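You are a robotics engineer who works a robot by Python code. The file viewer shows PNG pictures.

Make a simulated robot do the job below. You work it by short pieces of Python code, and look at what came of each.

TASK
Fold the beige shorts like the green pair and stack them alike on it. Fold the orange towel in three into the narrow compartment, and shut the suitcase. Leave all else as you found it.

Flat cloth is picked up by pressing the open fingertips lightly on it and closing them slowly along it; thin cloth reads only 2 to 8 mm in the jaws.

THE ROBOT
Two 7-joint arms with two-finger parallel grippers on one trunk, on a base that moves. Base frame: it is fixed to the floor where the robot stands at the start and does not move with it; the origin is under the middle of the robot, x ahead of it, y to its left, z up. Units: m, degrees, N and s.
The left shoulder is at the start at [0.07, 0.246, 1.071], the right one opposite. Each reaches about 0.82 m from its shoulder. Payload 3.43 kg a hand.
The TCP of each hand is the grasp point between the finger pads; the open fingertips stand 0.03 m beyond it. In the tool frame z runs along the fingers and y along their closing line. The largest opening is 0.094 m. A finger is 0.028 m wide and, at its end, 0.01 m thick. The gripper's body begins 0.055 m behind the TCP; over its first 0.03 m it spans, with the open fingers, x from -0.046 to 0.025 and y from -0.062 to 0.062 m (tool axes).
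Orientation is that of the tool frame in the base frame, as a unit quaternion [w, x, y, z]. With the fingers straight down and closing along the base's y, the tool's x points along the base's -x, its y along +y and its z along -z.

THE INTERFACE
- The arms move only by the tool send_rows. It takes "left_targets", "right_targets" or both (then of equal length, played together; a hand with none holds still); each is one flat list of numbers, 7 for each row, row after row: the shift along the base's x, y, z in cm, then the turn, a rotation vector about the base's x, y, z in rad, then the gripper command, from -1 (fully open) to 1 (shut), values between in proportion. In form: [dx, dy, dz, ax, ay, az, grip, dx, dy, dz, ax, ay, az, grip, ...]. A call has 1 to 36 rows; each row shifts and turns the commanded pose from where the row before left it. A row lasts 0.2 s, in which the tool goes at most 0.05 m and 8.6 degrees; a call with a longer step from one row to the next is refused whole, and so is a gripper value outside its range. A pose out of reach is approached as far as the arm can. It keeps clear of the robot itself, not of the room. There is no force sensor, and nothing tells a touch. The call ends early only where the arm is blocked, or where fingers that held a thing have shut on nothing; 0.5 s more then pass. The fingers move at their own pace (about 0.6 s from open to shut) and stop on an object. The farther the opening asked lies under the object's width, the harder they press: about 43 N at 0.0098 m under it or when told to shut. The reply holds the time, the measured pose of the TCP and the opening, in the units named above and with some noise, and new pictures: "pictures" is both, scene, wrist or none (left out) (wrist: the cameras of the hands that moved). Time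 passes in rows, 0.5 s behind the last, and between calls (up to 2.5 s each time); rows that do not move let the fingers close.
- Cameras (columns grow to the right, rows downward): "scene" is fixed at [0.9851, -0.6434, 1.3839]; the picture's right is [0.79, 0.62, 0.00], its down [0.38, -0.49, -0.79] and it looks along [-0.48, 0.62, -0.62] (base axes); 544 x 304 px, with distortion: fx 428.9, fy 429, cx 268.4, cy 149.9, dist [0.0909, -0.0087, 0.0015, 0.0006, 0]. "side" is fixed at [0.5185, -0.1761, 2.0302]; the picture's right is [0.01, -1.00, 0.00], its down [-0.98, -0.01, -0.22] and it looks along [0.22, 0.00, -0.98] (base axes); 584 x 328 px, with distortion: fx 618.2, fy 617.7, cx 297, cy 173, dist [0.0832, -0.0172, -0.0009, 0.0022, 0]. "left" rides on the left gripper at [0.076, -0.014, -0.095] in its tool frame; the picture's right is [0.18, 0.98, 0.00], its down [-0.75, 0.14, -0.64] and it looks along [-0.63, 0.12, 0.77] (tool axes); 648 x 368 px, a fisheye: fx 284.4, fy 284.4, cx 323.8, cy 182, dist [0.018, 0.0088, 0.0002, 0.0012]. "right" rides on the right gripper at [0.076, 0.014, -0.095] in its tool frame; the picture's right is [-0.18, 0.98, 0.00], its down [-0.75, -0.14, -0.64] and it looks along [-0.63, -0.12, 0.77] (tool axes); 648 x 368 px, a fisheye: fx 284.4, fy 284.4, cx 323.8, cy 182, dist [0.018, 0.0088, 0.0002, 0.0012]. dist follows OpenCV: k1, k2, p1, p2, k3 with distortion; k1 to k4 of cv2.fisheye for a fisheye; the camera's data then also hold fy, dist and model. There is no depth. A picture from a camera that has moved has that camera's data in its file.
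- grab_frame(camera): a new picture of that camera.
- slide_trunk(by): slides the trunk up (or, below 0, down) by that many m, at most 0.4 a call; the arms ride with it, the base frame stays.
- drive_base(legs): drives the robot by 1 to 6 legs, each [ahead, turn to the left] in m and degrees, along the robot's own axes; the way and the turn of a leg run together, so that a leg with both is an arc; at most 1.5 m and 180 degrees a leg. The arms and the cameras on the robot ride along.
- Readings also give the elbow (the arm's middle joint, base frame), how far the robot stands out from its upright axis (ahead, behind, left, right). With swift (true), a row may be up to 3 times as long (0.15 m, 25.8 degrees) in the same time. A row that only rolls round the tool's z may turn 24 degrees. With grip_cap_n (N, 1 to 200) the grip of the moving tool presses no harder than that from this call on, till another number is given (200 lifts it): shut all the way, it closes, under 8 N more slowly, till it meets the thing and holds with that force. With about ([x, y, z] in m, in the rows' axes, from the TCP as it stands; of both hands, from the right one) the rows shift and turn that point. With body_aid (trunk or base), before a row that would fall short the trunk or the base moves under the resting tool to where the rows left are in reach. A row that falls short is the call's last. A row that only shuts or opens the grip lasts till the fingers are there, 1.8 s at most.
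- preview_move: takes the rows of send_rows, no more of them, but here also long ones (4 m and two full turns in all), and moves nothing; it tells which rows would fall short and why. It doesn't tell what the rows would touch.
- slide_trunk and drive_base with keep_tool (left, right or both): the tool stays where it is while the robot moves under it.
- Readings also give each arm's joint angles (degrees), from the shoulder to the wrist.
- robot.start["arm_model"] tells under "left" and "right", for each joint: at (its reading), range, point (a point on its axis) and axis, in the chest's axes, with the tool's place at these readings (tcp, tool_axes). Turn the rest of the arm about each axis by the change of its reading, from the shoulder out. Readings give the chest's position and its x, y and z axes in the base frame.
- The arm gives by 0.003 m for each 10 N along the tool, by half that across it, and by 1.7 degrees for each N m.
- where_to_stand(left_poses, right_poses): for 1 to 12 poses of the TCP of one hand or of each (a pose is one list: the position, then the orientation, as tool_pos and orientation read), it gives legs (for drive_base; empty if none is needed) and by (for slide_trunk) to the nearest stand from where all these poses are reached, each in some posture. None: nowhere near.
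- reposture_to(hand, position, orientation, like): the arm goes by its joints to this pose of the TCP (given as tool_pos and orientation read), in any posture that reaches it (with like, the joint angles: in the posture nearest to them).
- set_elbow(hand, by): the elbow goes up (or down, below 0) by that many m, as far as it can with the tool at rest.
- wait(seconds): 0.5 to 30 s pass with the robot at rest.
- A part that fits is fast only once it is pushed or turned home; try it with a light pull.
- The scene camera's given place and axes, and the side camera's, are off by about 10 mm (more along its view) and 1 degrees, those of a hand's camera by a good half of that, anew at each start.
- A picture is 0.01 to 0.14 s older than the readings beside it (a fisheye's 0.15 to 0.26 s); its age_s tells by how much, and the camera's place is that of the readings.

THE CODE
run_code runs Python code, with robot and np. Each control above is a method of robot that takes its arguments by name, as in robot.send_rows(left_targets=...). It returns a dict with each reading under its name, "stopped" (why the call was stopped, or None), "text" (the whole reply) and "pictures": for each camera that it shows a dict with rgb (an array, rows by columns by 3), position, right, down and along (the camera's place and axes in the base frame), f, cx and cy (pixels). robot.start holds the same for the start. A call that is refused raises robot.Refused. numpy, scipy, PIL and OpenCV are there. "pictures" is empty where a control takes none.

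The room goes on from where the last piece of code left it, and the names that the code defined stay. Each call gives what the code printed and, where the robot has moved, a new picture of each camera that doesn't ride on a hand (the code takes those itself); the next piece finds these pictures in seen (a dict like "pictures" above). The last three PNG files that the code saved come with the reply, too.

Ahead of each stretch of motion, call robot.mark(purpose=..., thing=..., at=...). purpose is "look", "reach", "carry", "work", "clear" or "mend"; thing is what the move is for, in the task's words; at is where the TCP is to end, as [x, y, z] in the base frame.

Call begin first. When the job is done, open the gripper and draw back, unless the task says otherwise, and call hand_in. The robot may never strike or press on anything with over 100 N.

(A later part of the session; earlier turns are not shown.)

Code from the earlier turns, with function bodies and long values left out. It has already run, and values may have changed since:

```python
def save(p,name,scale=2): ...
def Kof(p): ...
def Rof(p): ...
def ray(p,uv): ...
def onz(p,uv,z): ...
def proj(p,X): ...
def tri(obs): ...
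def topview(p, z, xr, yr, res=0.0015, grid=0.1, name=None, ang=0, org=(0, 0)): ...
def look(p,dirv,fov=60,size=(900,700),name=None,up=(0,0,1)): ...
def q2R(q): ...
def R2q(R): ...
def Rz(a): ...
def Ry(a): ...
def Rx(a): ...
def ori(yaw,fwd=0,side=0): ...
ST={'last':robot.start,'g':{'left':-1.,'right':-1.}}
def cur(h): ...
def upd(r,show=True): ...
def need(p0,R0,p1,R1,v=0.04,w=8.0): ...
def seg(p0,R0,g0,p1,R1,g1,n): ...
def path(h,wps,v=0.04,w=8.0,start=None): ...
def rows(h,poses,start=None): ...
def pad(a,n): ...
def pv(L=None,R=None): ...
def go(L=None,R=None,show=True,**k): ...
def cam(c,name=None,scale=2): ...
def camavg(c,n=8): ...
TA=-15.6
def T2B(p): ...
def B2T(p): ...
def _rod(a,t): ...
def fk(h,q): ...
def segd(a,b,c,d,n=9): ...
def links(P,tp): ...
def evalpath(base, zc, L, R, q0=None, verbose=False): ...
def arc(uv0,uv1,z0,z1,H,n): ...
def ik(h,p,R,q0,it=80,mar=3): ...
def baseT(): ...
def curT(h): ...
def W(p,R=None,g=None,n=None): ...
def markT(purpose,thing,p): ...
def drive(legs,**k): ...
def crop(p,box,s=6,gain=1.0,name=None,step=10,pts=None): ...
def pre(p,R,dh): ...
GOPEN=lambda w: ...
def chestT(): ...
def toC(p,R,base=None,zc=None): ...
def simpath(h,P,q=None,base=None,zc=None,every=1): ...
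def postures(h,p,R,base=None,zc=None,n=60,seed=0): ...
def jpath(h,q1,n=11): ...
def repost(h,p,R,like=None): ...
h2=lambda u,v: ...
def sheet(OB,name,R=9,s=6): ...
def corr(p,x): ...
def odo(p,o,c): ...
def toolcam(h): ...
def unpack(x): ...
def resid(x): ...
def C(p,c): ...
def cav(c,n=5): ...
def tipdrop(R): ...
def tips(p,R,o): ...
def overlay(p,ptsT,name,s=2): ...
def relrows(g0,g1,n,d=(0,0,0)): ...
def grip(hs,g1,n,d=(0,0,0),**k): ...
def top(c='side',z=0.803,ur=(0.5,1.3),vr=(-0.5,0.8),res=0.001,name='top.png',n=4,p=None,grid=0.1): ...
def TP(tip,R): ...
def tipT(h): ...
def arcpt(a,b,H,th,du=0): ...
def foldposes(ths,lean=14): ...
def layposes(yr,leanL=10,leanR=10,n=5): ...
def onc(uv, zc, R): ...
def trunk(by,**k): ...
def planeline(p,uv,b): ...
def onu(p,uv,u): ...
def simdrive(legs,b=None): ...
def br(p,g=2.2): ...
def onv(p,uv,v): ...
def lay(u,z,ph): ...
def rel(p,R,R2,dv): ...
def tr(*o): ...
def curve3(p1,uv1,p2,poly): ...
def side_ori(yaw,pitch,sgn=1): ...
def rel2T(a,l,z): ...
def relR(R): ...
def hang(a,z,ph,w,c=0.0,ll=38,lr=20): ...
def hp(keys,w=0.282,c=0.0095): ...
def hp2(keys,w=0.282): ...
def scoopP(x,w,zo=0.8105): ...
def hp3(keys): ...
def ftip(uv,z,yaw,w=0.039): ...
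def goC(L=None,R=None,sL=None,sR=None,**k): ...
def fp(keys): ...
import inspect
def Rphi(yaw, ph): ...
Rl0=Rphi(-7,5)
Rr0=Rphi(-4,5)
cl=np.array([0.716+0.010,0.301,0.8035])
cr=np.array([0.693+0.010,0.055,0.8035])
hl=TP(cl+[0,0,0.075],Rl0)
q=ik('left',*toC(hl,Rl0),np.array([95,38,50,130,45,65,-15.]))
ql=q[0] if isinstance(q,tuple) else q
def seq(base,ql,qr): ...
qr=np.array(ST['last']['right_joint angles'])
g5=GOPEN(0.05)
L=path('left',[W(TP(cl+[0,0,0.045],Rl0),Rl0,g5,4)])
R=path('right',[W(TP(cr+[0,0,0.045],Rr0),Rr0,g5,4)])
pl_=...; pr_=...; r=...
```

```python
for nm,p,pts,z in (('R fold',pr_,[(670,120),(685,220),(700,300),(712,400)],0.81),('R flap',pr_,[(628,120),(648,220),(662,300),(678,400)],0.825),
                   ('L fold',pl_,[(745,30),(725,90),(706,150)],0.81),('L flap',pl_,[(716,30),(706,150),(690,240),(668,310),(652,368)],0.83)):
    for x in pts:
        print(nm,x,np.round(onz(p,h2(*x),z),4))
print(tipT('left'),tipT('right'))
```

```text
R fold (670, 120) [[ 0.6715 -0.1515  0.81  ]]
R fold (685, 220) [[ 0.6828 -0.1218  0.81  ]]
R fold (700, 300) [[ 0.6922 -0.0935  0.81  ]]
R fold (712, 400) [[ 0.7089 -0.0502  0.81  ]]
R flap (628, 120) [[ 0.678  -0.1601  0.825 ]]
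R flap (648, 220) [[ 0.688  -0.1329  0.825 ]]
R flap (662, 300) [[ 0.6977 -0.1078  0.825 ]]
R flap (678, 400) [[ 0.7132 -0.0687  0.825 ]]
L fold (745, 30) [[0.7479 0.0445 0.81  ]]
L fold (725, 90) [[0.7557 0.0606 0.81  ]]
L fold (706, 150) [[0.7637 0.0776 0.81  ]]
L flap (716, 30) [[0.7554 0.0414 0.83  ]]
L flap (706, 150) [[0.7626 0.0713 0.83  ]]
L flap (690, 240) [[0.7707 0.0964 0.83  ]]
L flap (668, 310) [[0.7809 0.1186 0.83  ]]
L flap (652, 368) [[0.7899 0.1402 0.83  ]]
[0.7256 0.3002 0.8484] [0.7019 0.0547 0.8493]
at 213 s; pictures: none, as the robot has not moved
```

```python
cr=np.array([0.701,0.055,0.8035])
L=path('left',[W(TP(cl+[0,0,0.012],Rl0),Rl0,g5,1),W(TP(cl,Rl0),Rl0,g5,2)])
R=path('right',[W(TP(cr+[0,0,0.012],Rr0),Rr0,g5,1),W(TP(cr,Rr0),Rr0,g5,2)])
markT('reach','orange towel',TP(cl,Rl0))
r=go(L,R)
print(tipT('left'),tipT('right'))
p=cav('scene',6); crop(p,(260,110,510,304),5,1.3,'c.png')
pl_=cav('left',3); save(pl_,'l.png'); pr_=cav('right',3); save(pr_,'r.png')
```

```text
t 213.8 stopped None base [0.3703, 0.0862, -15.7] chest z 1.2481
  left [0.7775, 0.0958, 0.8361] [0.027, -0.553, 0.832, -0.039] open 0.0502 J [88.7, 33.6, 51.7, 113.2, 47.4, 63.7, -24.7] elb [0.788, 0.371, 1.224]
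  right [0.6876, -0.134, 0.8364] [0.026, -0.576, 0.816, -0.04] open 0.0498 J [70.8, 43.4, 69.3, 117.9, -103.0, -80.8, 22.4] elb [0.531, -0.4, 1.163]
  err left [-0.0003  0.0001  0.0027] 0.5
  err right [0.0001 0.0007 0.003 ] 0.5
[0.7259 0.3011 0.8062] [0.7011 0.0555 0.8065]
at 214 s; pictures: scene, side, c.png, l.png, r.png
```

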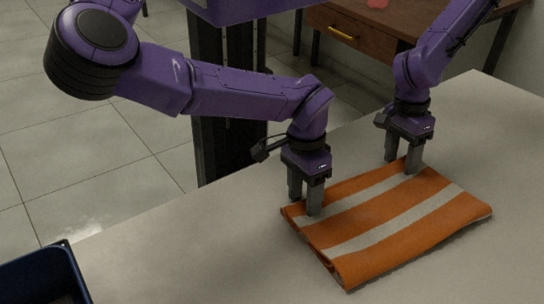

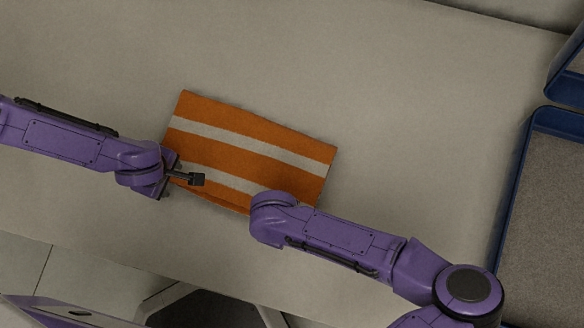

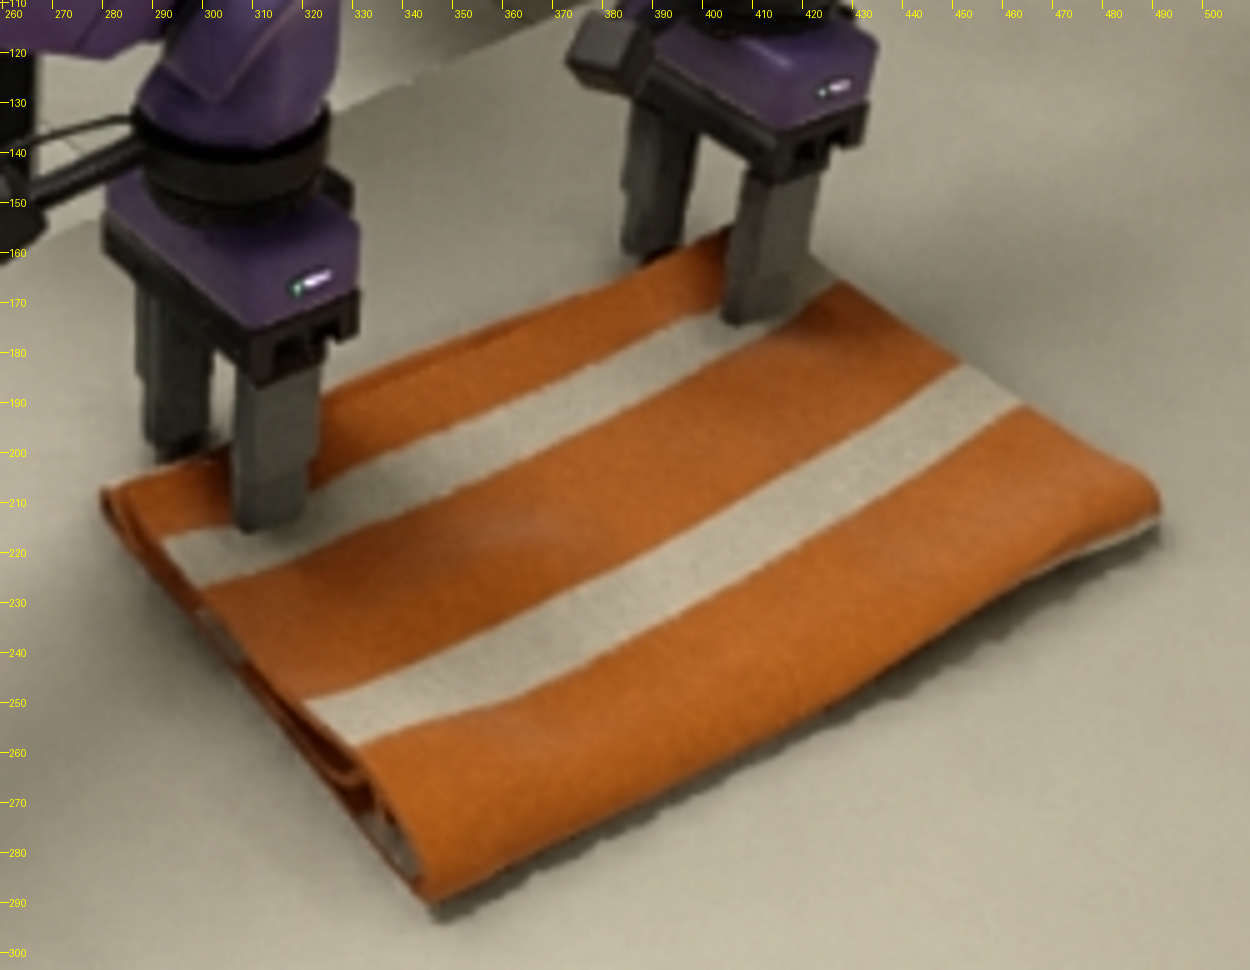

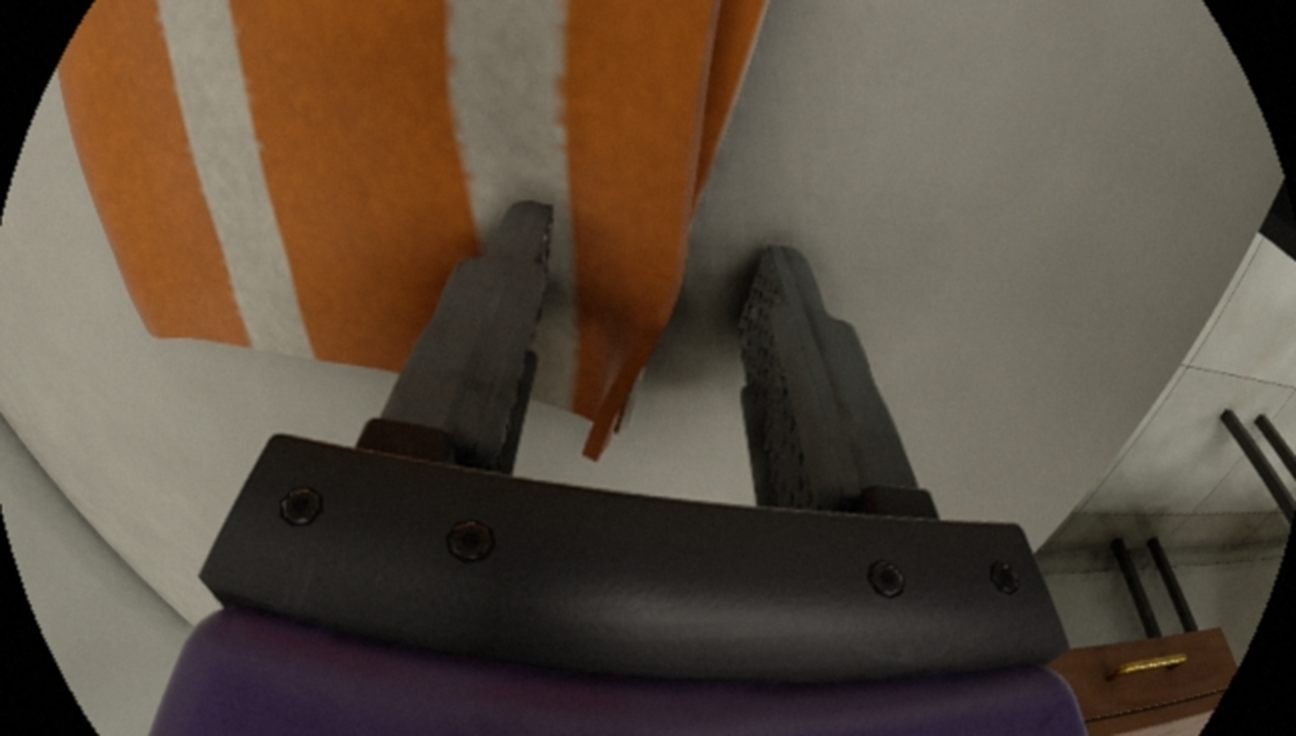

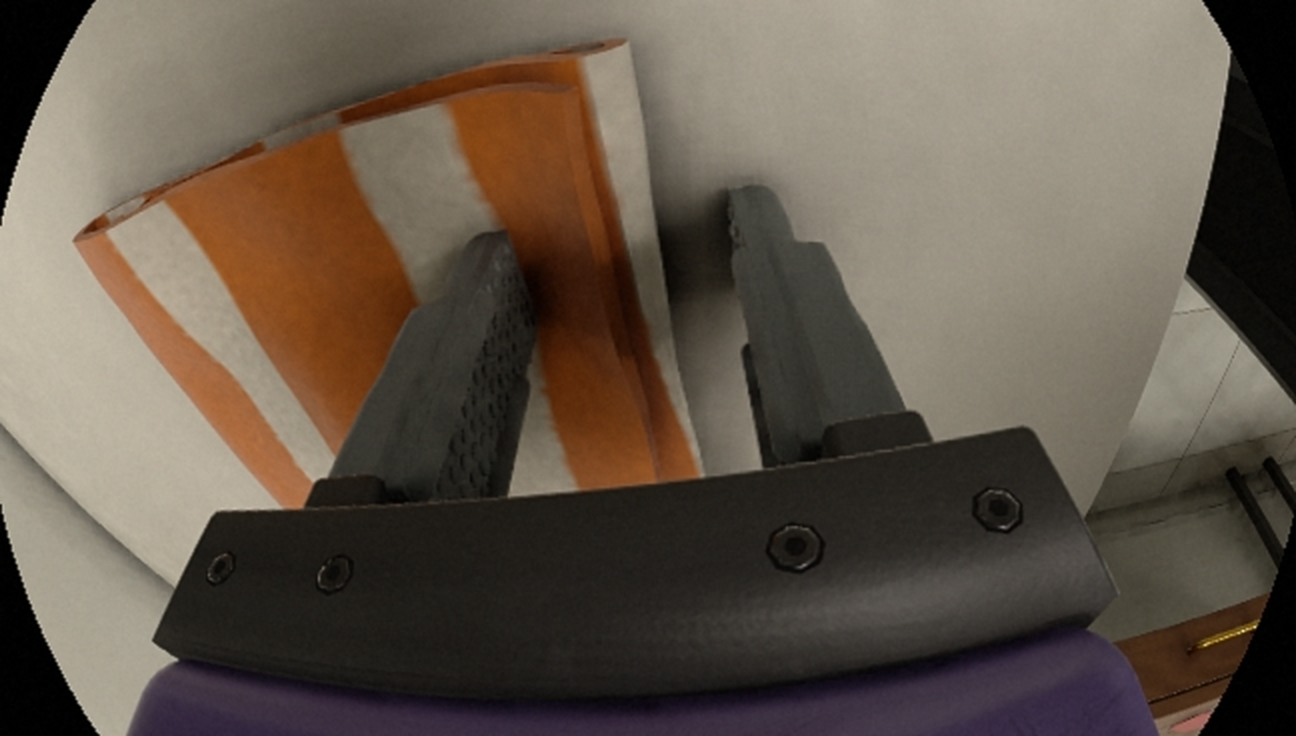

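```python
def sweep(yaw,n=9,D=0.022):
    d=np.array(T2B(Rz(yaw).apply([D,0,0.001])))*100/(n-1)
    rows=[]
    for i in range(1,n+1):
        gi=g5+(1-g5)*i/n
        dd=d if i<n else 0*d
        rows+=[float(dd[0]),float(dd[1]),float(dd[2]),0,0,0,float(gi)]
    rows+=[0,0,0,0,0,0,1.0]
    return rows
print(T2B(np.array([1,0,0])))
r=robot.send_rows(left_targets=sweep(-7),right_targets=sweep(-4)); upd(r)
print(ST['g']); 
ST['g']['left']=1.0; ST['g']['right']=1.0
print(r['stopped'], tipT('left'),tipT('right'))
p=cav('scene',6); crop(p,(260,110,510,304),5,1.3,'c.png')
pl_=cav('left',3); save(pl_,'l.png'); pr_=cav('right',3); save(pr_,'r.png')
```

```text
[ 0.9632 -0.2689  0.    ]
t 216.0 stopped None base [0.3702, 0.0863, -15.7] chest z 1.2474
  left [0.7951, 0.0872, 0.8382] [0.023, -0.551, 0.833, -0.037] open 0.0076 J [88.8, 32.3, 52.9, 109.2, 51.8, 63.0, -29.0] elb [0.79, 0.365, 1.224]
  right [0.7061, -0.1395, 0.8394] [0.027, -0.577, 0.816, -0.039] open 0.0087 J [71.1, 42.7, 71.1, 114.8, -100.4, -80.5, 18.8] elb [0.535, -0.398, 1.163]
{'left': np.float64(-0.06382978723404253), 'right': np.float64(-0.06382978723404253)}
None [0.7449 0.2974 0.8083] [0.7204 0.0553 0.8095]
at 219 s; pictures: scene, side, c.png, l.png, r.png
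```

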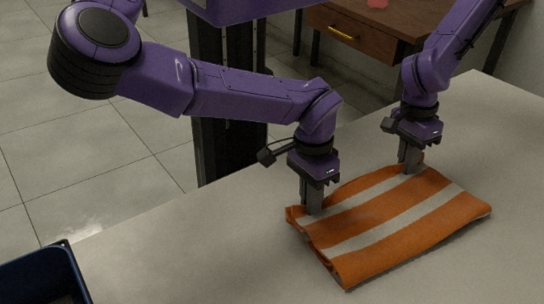

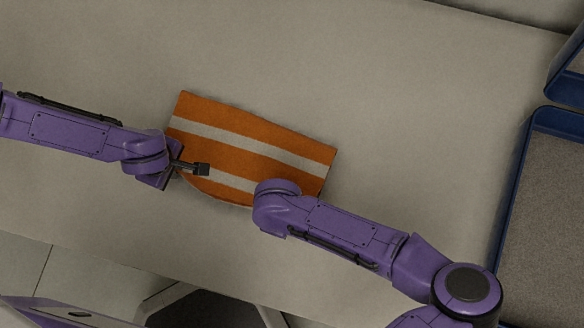

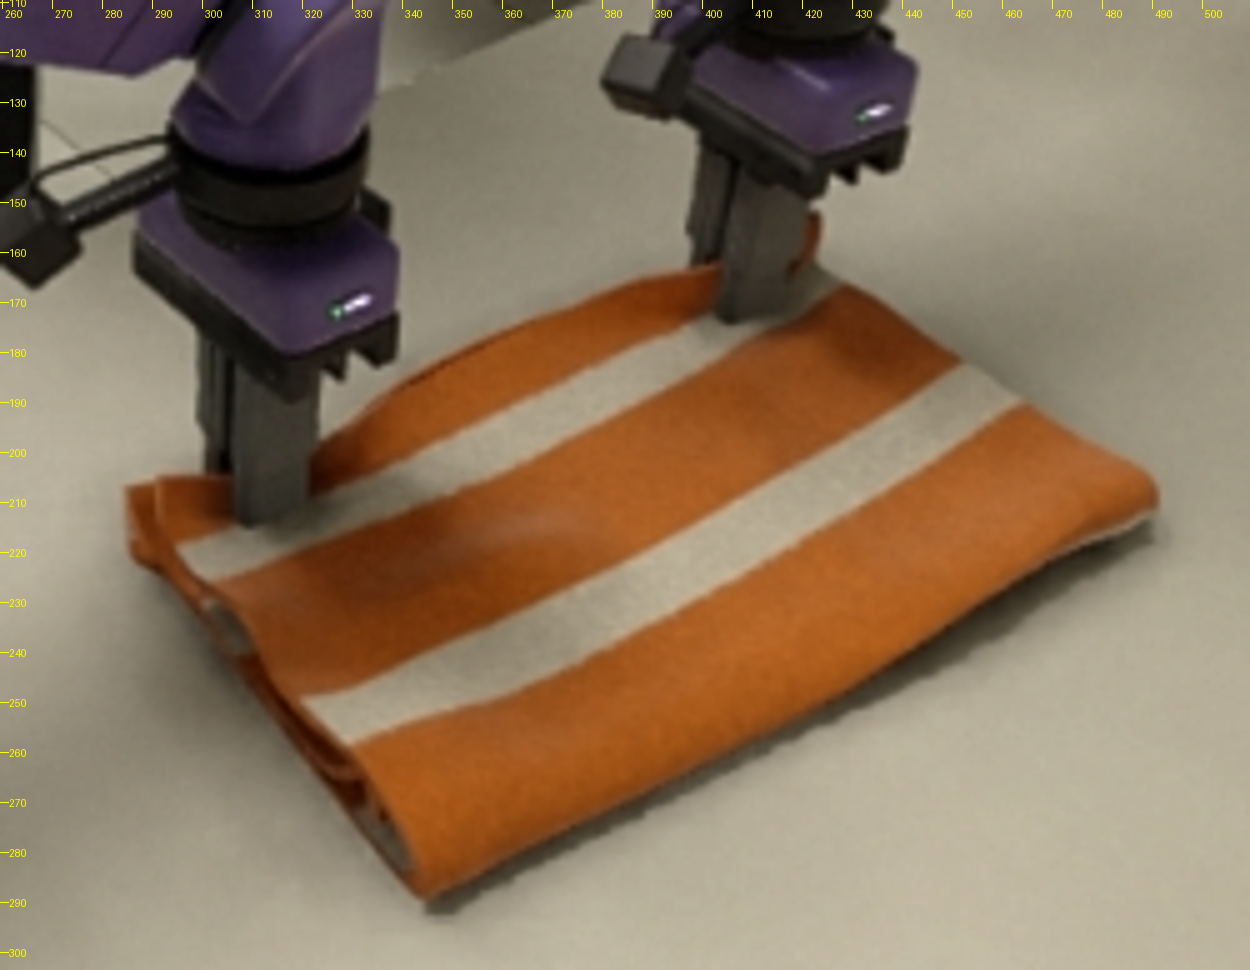

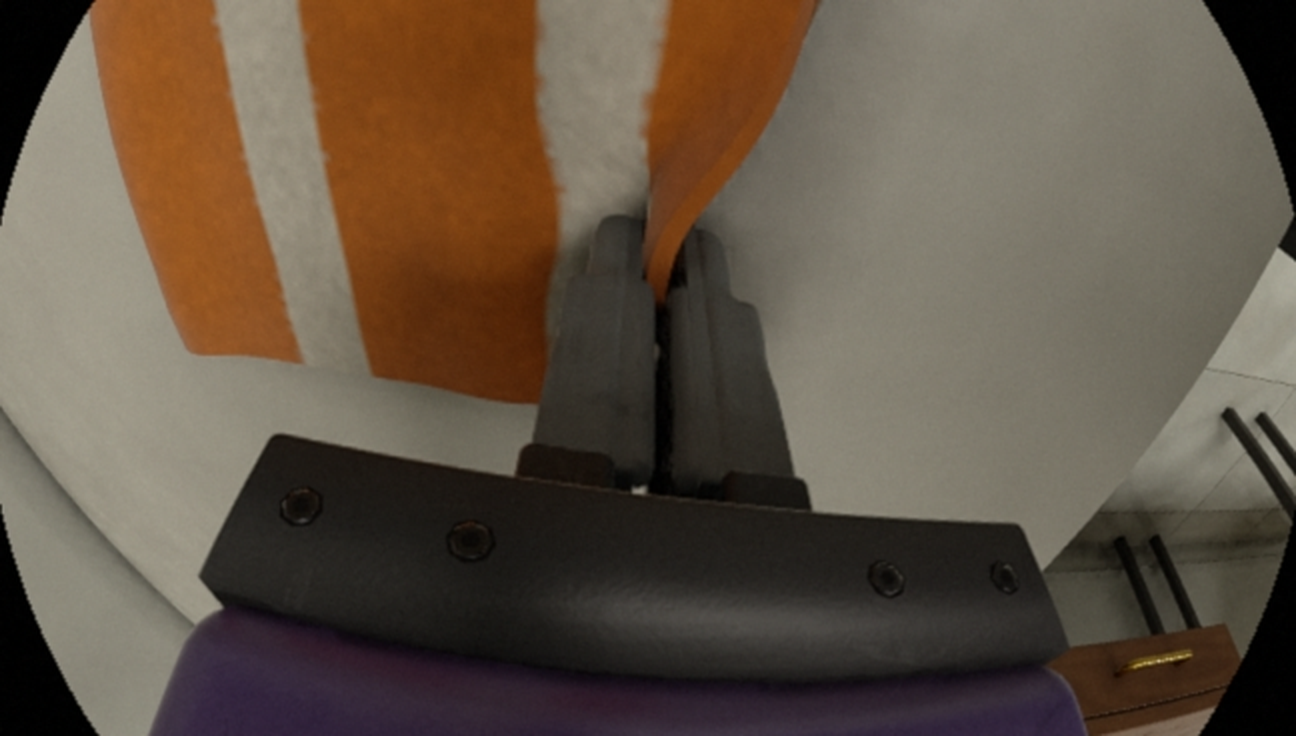

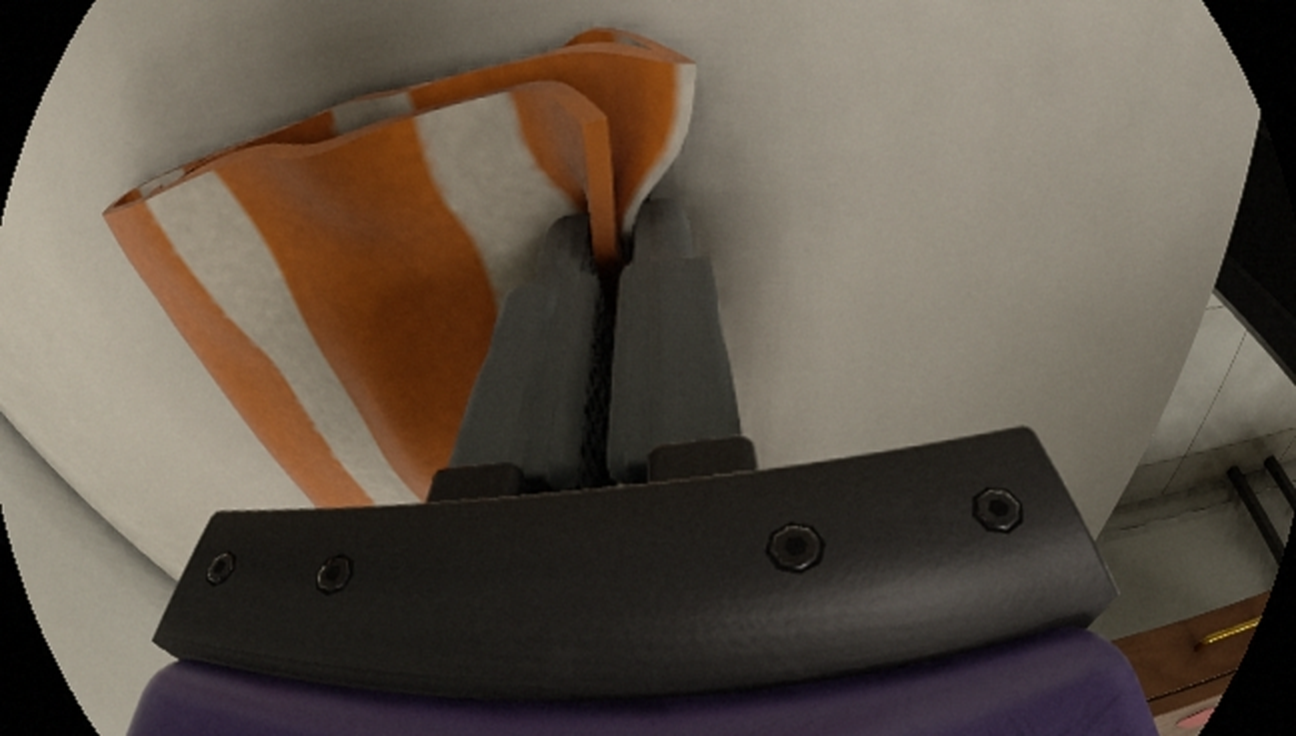

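```python
tl,tr_=tipT('left'),tipT('right')
D=np.linalg.norm((tl-tr_)[:2]); m0=(tl+tr_)/2; y0=np.degrees(np.arctan2(-(tl-tr_)[0],(tl-tr_)[1])); print(D,m0,y0)
D=0.2445
def pair(keys,g=1.0):
    L=[];R=[]
    for m,yaw,ph,n in keys:
        Rm=Rphi(yaw,ph); e=Rz(yaw).apply([0,D/2,0]); m=np.array(m,float)
        L.append(W(TP(m+e,Rm),Rm,g,n)); R.append(W(TP(m-e,Rm),Rm,g,n))
    return path('left',L),path('right',R)
keys=[((m0[0]+0.004,m0[1],0.835),y0,5,2),((m0[0]+0.025,m0[1]-0.002,0.91),y0,5,3),((m0[0]+0.06,m0[1]-0.005,0.99),y0,5,3),((m0[0]+0.075,m0[1],1.04),y0-4,6,2),
      ((0.818,0.205,1.085),-22,8,2),((0.822,0.232,1.11),-36,10,2),((0.825,0.25,1.125),-49,10,2)]
L,R=pair(keys)
r=pv(L,R); print(r['text'][:300])
simpath('left',L,every=4); simpath('right',R,every=4)
simdrive([[0,-88],[0.27,0],[0.205,46]])
```

```text
0.2433288514458524 [0.7327 0.1763 0.8089] -5.7797254268979525
rows 16 every row is in reach
every row is in reach
0 0.0 [ 91.  33.  53. 111.  53.  64. -29.] elb [ 0.33  0.38 -0.01]
4 0.0 [102.  36.  58. 114.  63.  72. -37.] elb [0.32 0.4  0.03]
8 0.0 [112.  37.  63. 109.  75.  82. -54.] elb [0.31 0.4  0.08]
12 0.0 [118.  39.  65.  97.  82.  87. -91.] elb [0.29 0.41 0.11]
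15 0.0 [ 118.   35.   66.   85.   87.   90. -122.] elb [0.3  0.39 0.11]
0 0.0 [ 73.  43.  72. 116. -98. -82.  20.] elb [ 0.29 -0.42 -0.08]
4 0.0 [ 83.  46.  77. 120. -82. -91.  20.] elb [ 0.29 -0.44 -0.03]
8 0.0 [  95.   45.   82.  117.  -63. -101.   20.] elb [ 0.29 -0.43  0.02]
12 0.0 [ 111.   32.   81.  115.  -48. -106.   54.] elb [ 0.31 -0.38  0.09]
15 0.0 [ 120.   19.   78.  109.  -37. -105.   78.] elb [ 0.32 -0.31  0.14]
[  0.333   0.183 -88.1  ]
[  0.342  -0.087 -88.1  ]
[  0.426  -0.268 -42.1  ]
column max u 0.465
at 220 s; pictures: scene, side
```

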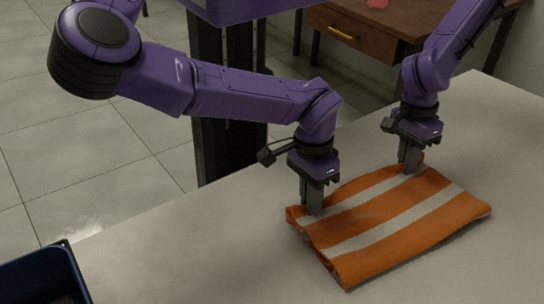

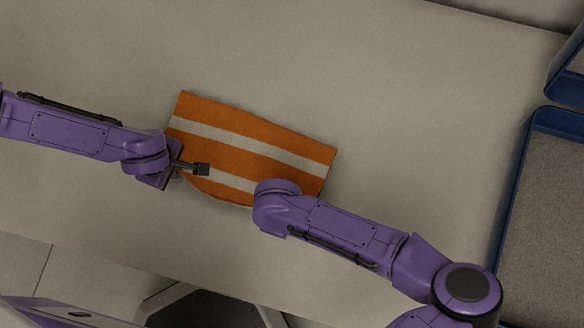

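```python
markT('carry','orange towel',(0.955,-0.415,0.86))
r=go(L[:8],R[:8])
p=cav('scene',4); save(p,'s.png')
pl_=cav('left',3); save(pl_,'l.png'); pr_=cav('right',3); save(pr_,'r.png')
```

```text
t 222.5 stopped None base [0.3703, 0.0862, -15.7] chest z 1.2471
  left [0.8541, 0.067, 1.0149] [0.023, -0.565, 0.824, -0.033] open 0.0068 J [108.4, 36.4, 62.8, 110.0, 71.5, 80.8, -48.5] elb [0.778, 0.384, 1.313]
  right [0.765, -0.1625, 1.015] [0.022, -0.564, 0.825, -0.034] open 0.0068 J [91.3, 46.2, 81.4, 116.9, -67.3, -98.2, 17.1] elb [0.537, -0.412, 1.248]
  err left [ 0.0024  0.0003 -0.005 ] 0.5
  err right [ 0.0024 -0.0015 -0.0049] 0.4
at 224 s; pictures: scene, side, s.png, l.png, r.png
```

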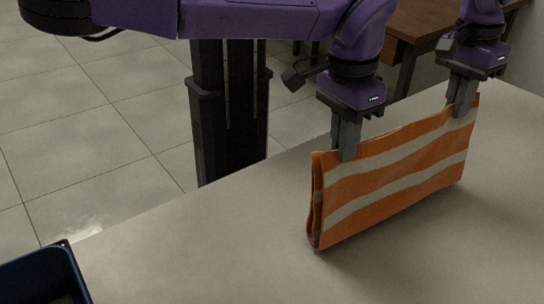

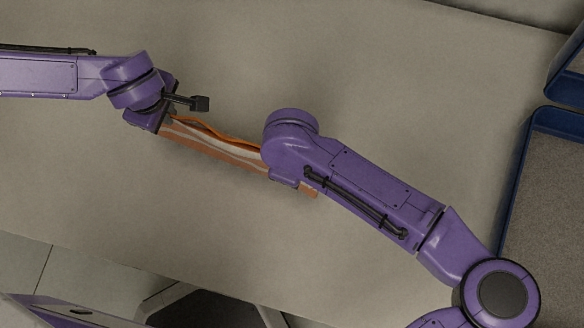

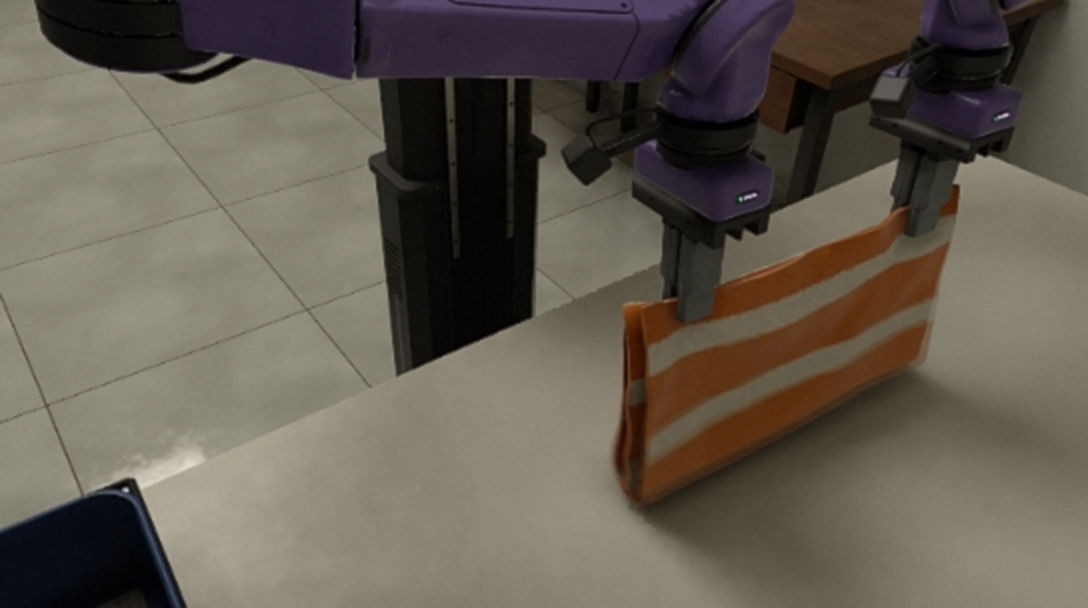

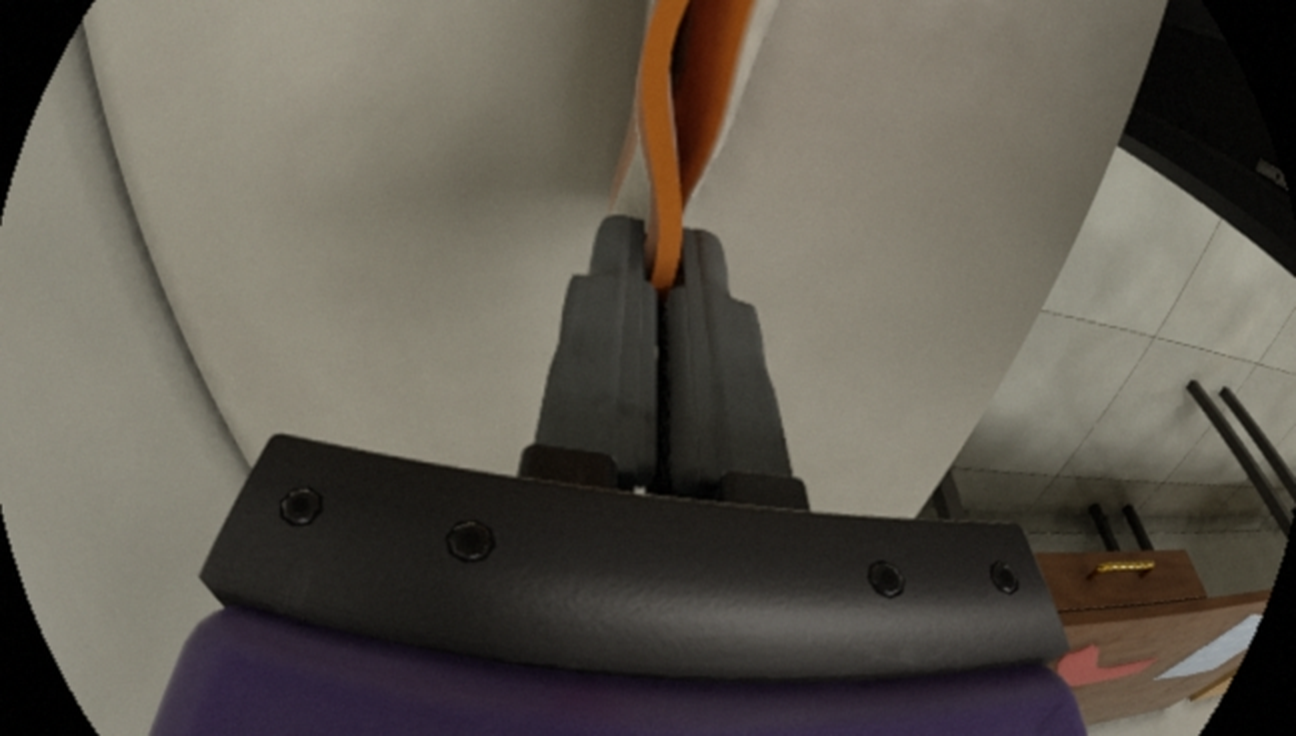

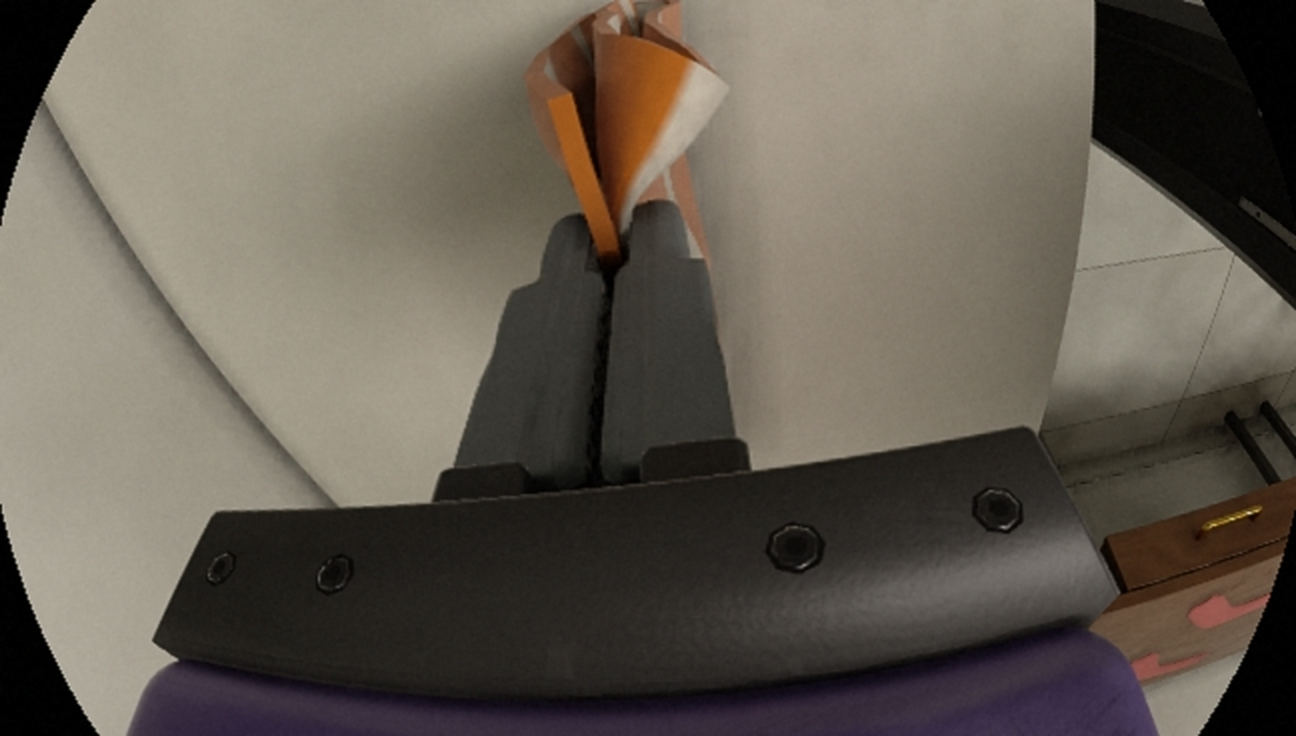

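```python
tl,tr_=tipT('left'),tipT('right'); print(tl,tr_)
def onplane(p,uv,a,b):
    o=np.array(p['position']); x=onz(p,uv,0.0)[0]; d=x-o
    a=T2B(a); b=T2B(b); n=np.cross(b-a,[0,0,1]); t=np.dot(a-o,n)/np.dot(d,n)
    return B2T(o+t*d)
for x in [(640,503),(922,362),(785,425),(638,303),(958,186)]:
    print(x,np.round(onplane(p,h2(*x),tl,tr_),3))
r=go(L[8:],R[8:])
print(tipT('left'),tipT('right'))
```

```text
[0.807 0.294 0.985] [0.7829 0.0489 0.9851]
(640, 503) [0.781 0.032 0.765]
(922, 362) [0.817 0.394 0.787]
(785, 425) [0.798 0.203 0.784]
(638, 303) [ 0.778 -0.003  1.011]
(958, 186) [0.811 0.334 1.019]
t 226.6 stopped None base [0.3703, 0.0862, -15.7] chest z 1.2472
  left [0.9695, 0.0764, 1.1549] [0.02, -0.22, 0.971, -0.089] open 0.0068 J [117.6, 35.8, 67.0, 85.8, 86.7, 90.1, -121.0] elb [0.7651, 0.385, 1.353]
  right [0.7487, -0.0293, 1.1541] [0.02, -0.217, 0.972, -0.085] open 0.0068 J [120.7, 18.9, 78.2, 109.5, -36.8, -105.2, 78.4] elb [0.594, -0.301, 1.386]
  err left [-0.0005  0.0003  0.0004] 0.5
  err right [-0.0005 -0.0005 -0.0004] 0.2
[0.9168 0.3302 1.1254] [0.7325 0.1692 1.1246]
at 227 s; pictures: scene, side
```

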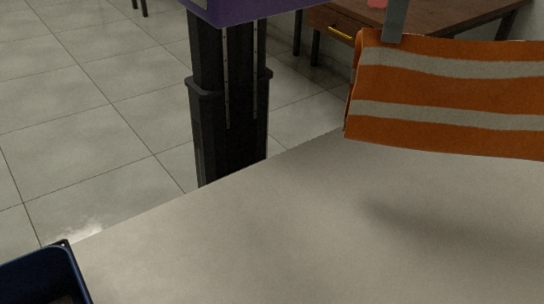

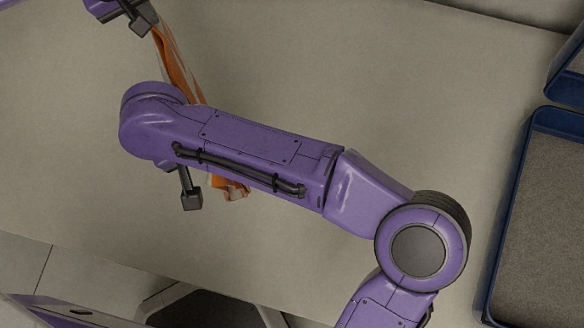

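```python
tl,tr_=tipT('left'),tipT('right')
p=cav('scene',5); crop(p,(320,0,544,180),5,1.2,'c.png')
for x in [(345,137),(440,150),(543,160),(360,29)]:
    print(x,np.round(onplane(p,x,tl,tr_),3))
pr_=cav('right',3); save(pr_,'r.png')
```

```text
(345, 137) [0.7   0.141 0.932]
(440, 150) [0.824 0.249 0.937]
(543, 160) [0.941 0.351 0.949]
(360, 29) [0.694 0.136 1.137]
at 229 s; pictures: c.png, r.png
```

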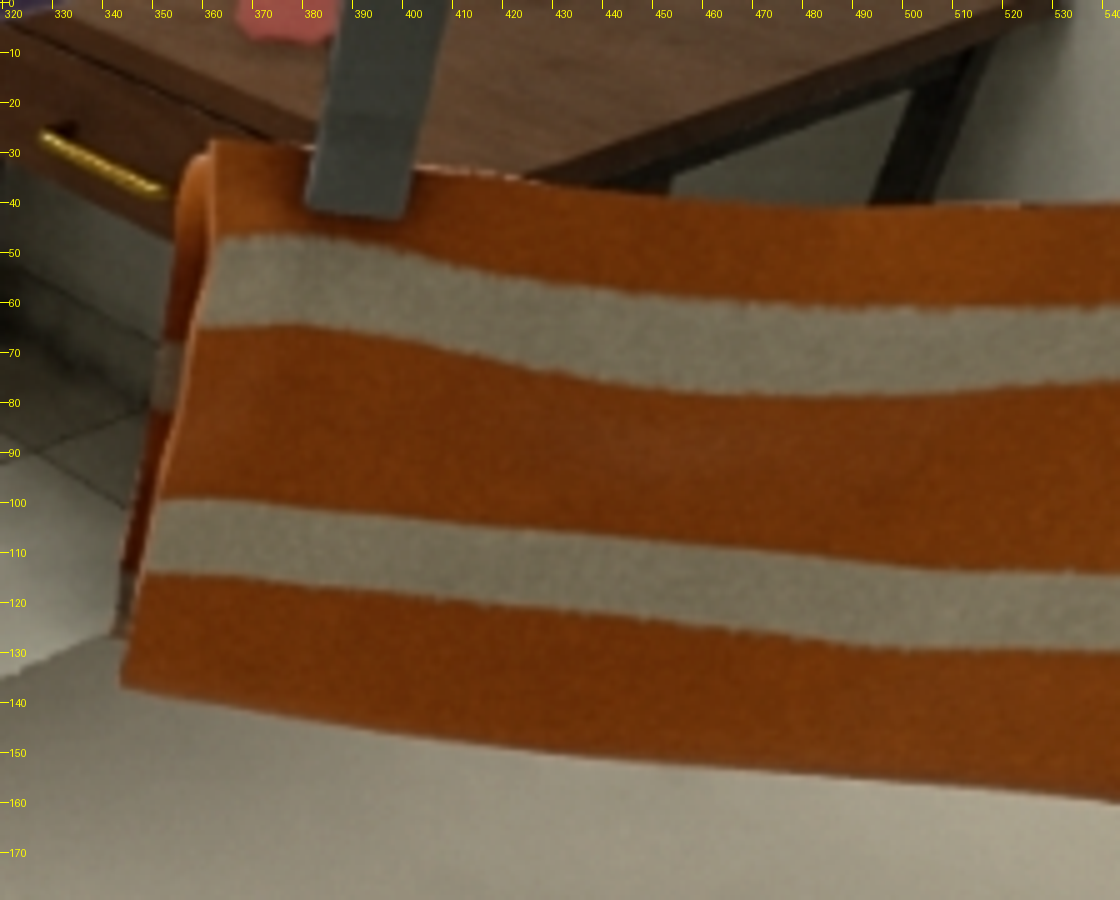

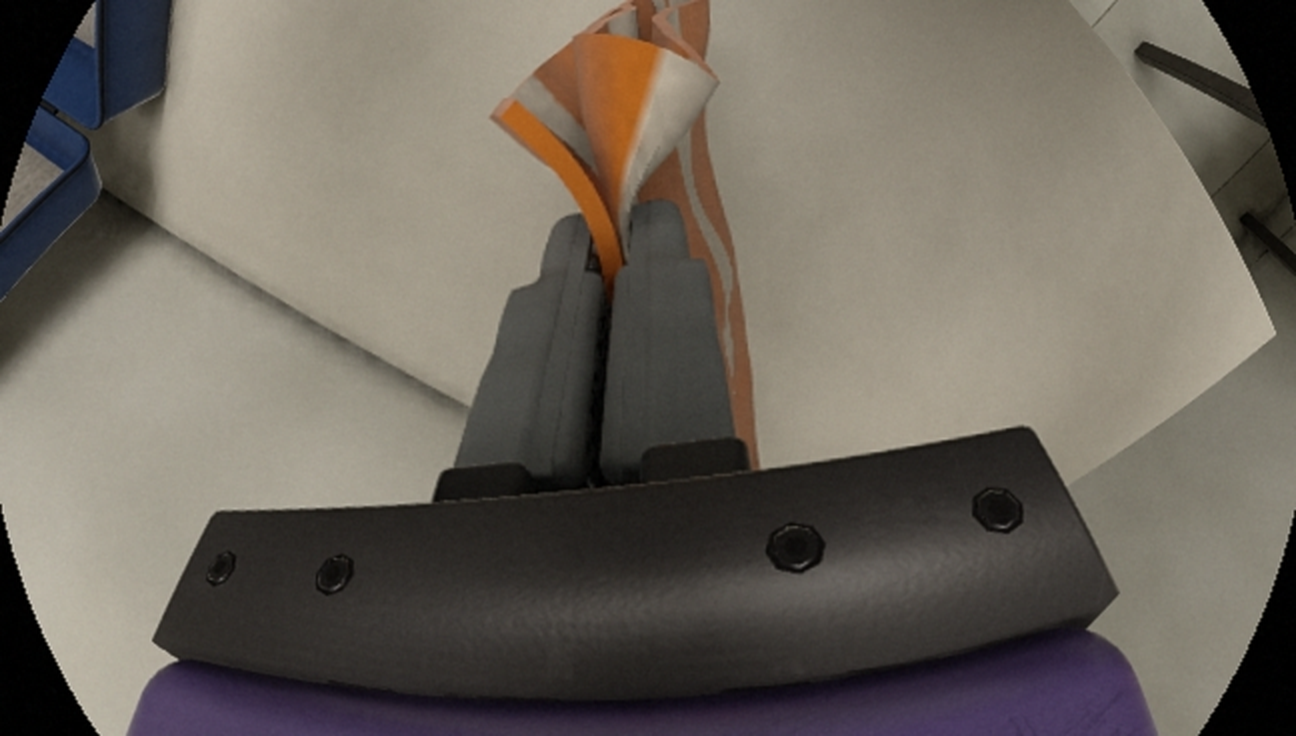

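```python
markT('carry','orange towel',(0.955,-0.55,1.155))
r=drive([[0,-88],[0.27,0],[0.205,46]])
print(baseT(), tipT('left'),tipT('right'))
pl_=cav('left',3); save(pl_,'l.png'); pr_=cav('right',3); save(pr_,'r.png')
```

```text
t 237.6 stopped None base [0.3336, -0.3718, -58.5] chest z 1.2472
  left [0.7656, -0.7871, 1.1552] [-0.013, 0.153, 0.984, -0.087] open 0.0065 J [117.7, 35.5, 66.9, 85.5, 86.7, 90.5, -121.2] elb [0.826, -0.423, 1.354]
  right [0.5323, -0.7137, 1.1542] [-0.011, 0.154, 0.984, -0.087] open 0.0068 J [120.9, 18.9, 78.0, 109.6, -37.0, -104.8, 78.1] elb [0.233, -0.805, 1.387]
baseT [  0.4213  -0.2684 -42.9   ] stands [0.62, 0.27, 0.47, 0.37]
[  0.4213  -0.2684 -42.9   ] [ 0.9489 -0.5575  1.1257] [ 0.7046 -0.5495  1.1247]
at 238 s; pictures: scene, side, l.png, r.png
```

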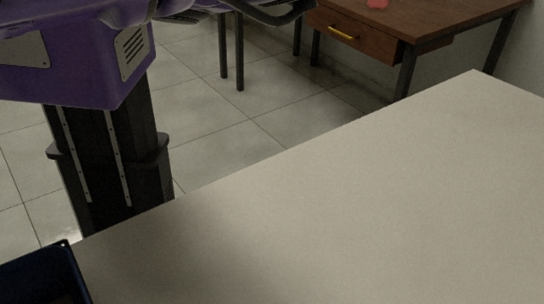

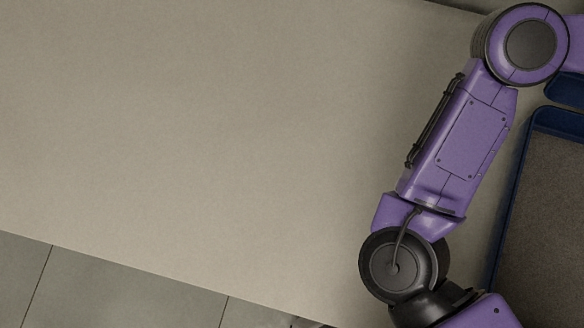

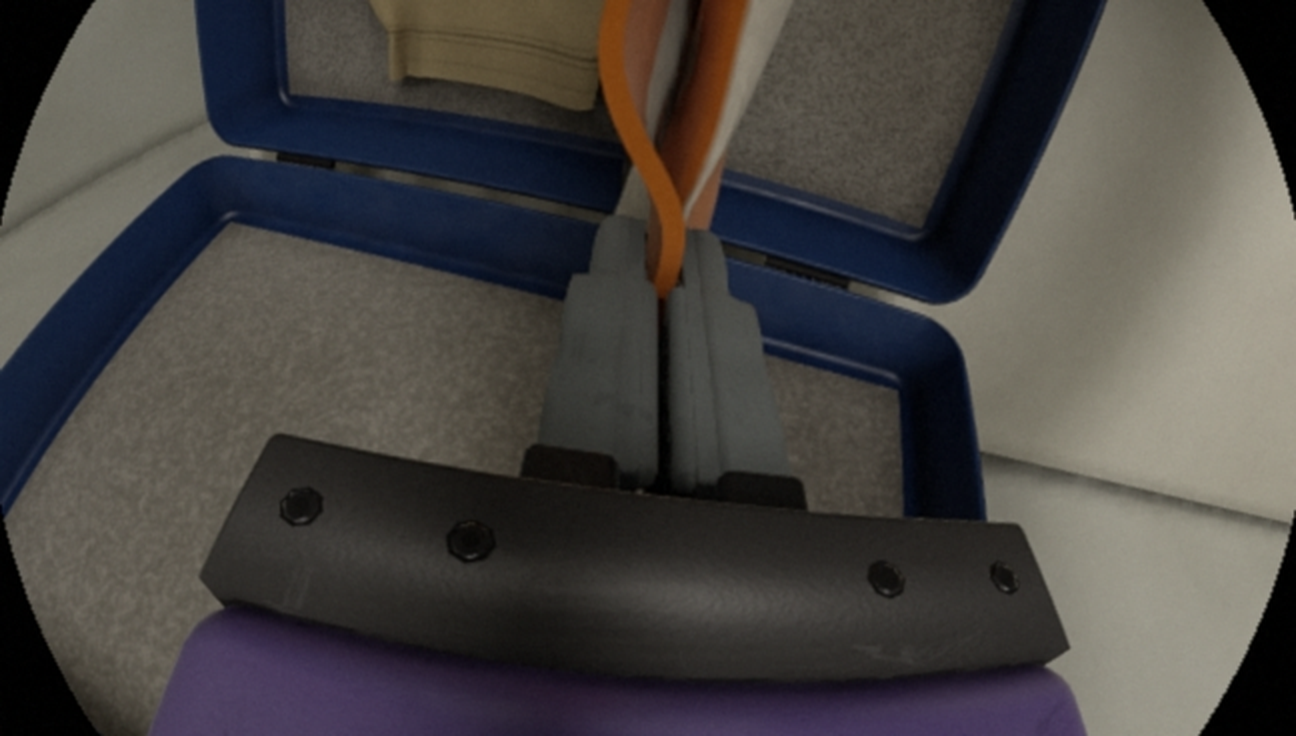

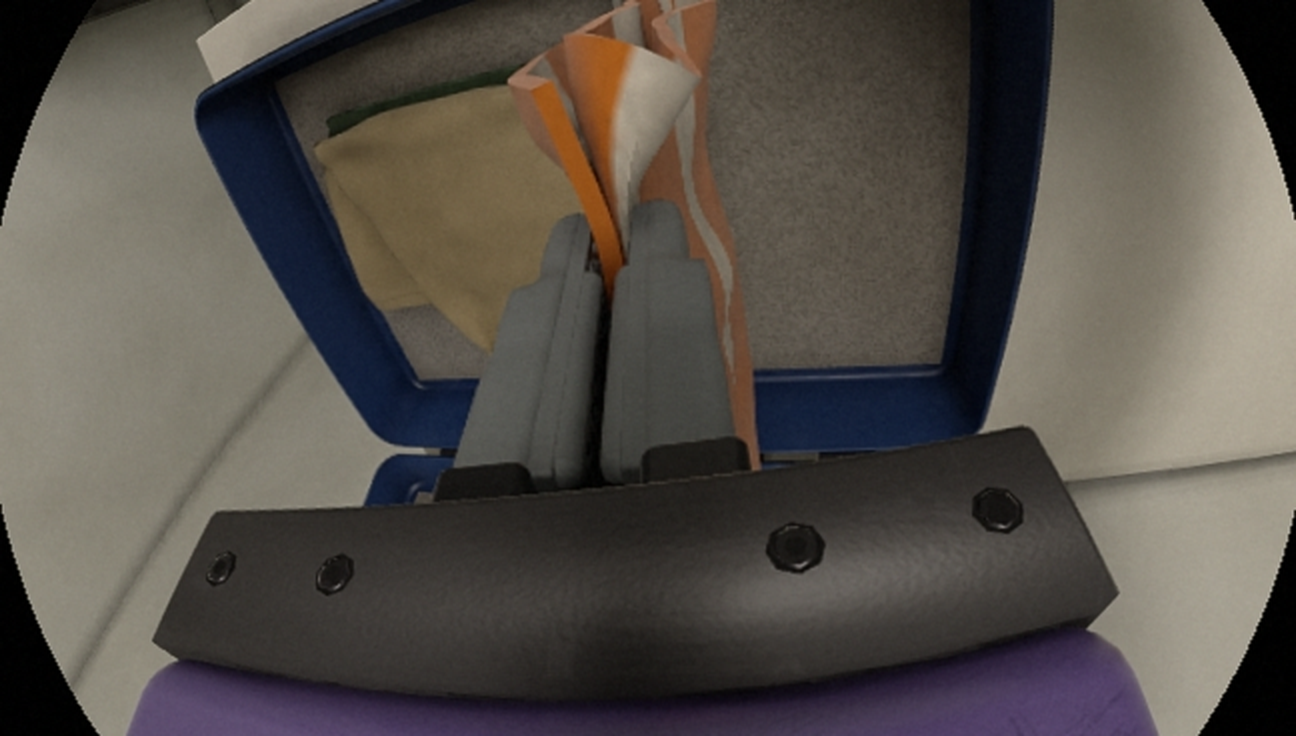

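```python
from PIL import Image
def tv2(ps,z,ur,vr,name,res=0.001,grid=0.05):
    ims=[]
    for i,p in enumerate(ps):
        topview(p,z,ur,vr,res=res,grid=grid,ang=TA,name='_t%d.png'%i)
        ims.append(Image.open('_t%d.png'%i).copy()); 
    import os
    for i in range(len(ps)): os.remove('_t%d.png'%i)
    w=sum(i.width for i in ims); o=Image.new('RGB',(w,ims[0].height)); x=0
    for i in ims: o.paste(i,(x,0)); x+=i.width
    o.save(name)
tv2([pl_,pr_],0.812,(0.55,1.12),(-0.72,-0.28),'a.png',res=0.0007)
tv2([pl_,pr_],0.90,(0.55,1.12),(-0.72,-0.28),'b.png',res=0.0007)
```

```text
at 238 s; pictures: a.png, b.png
```

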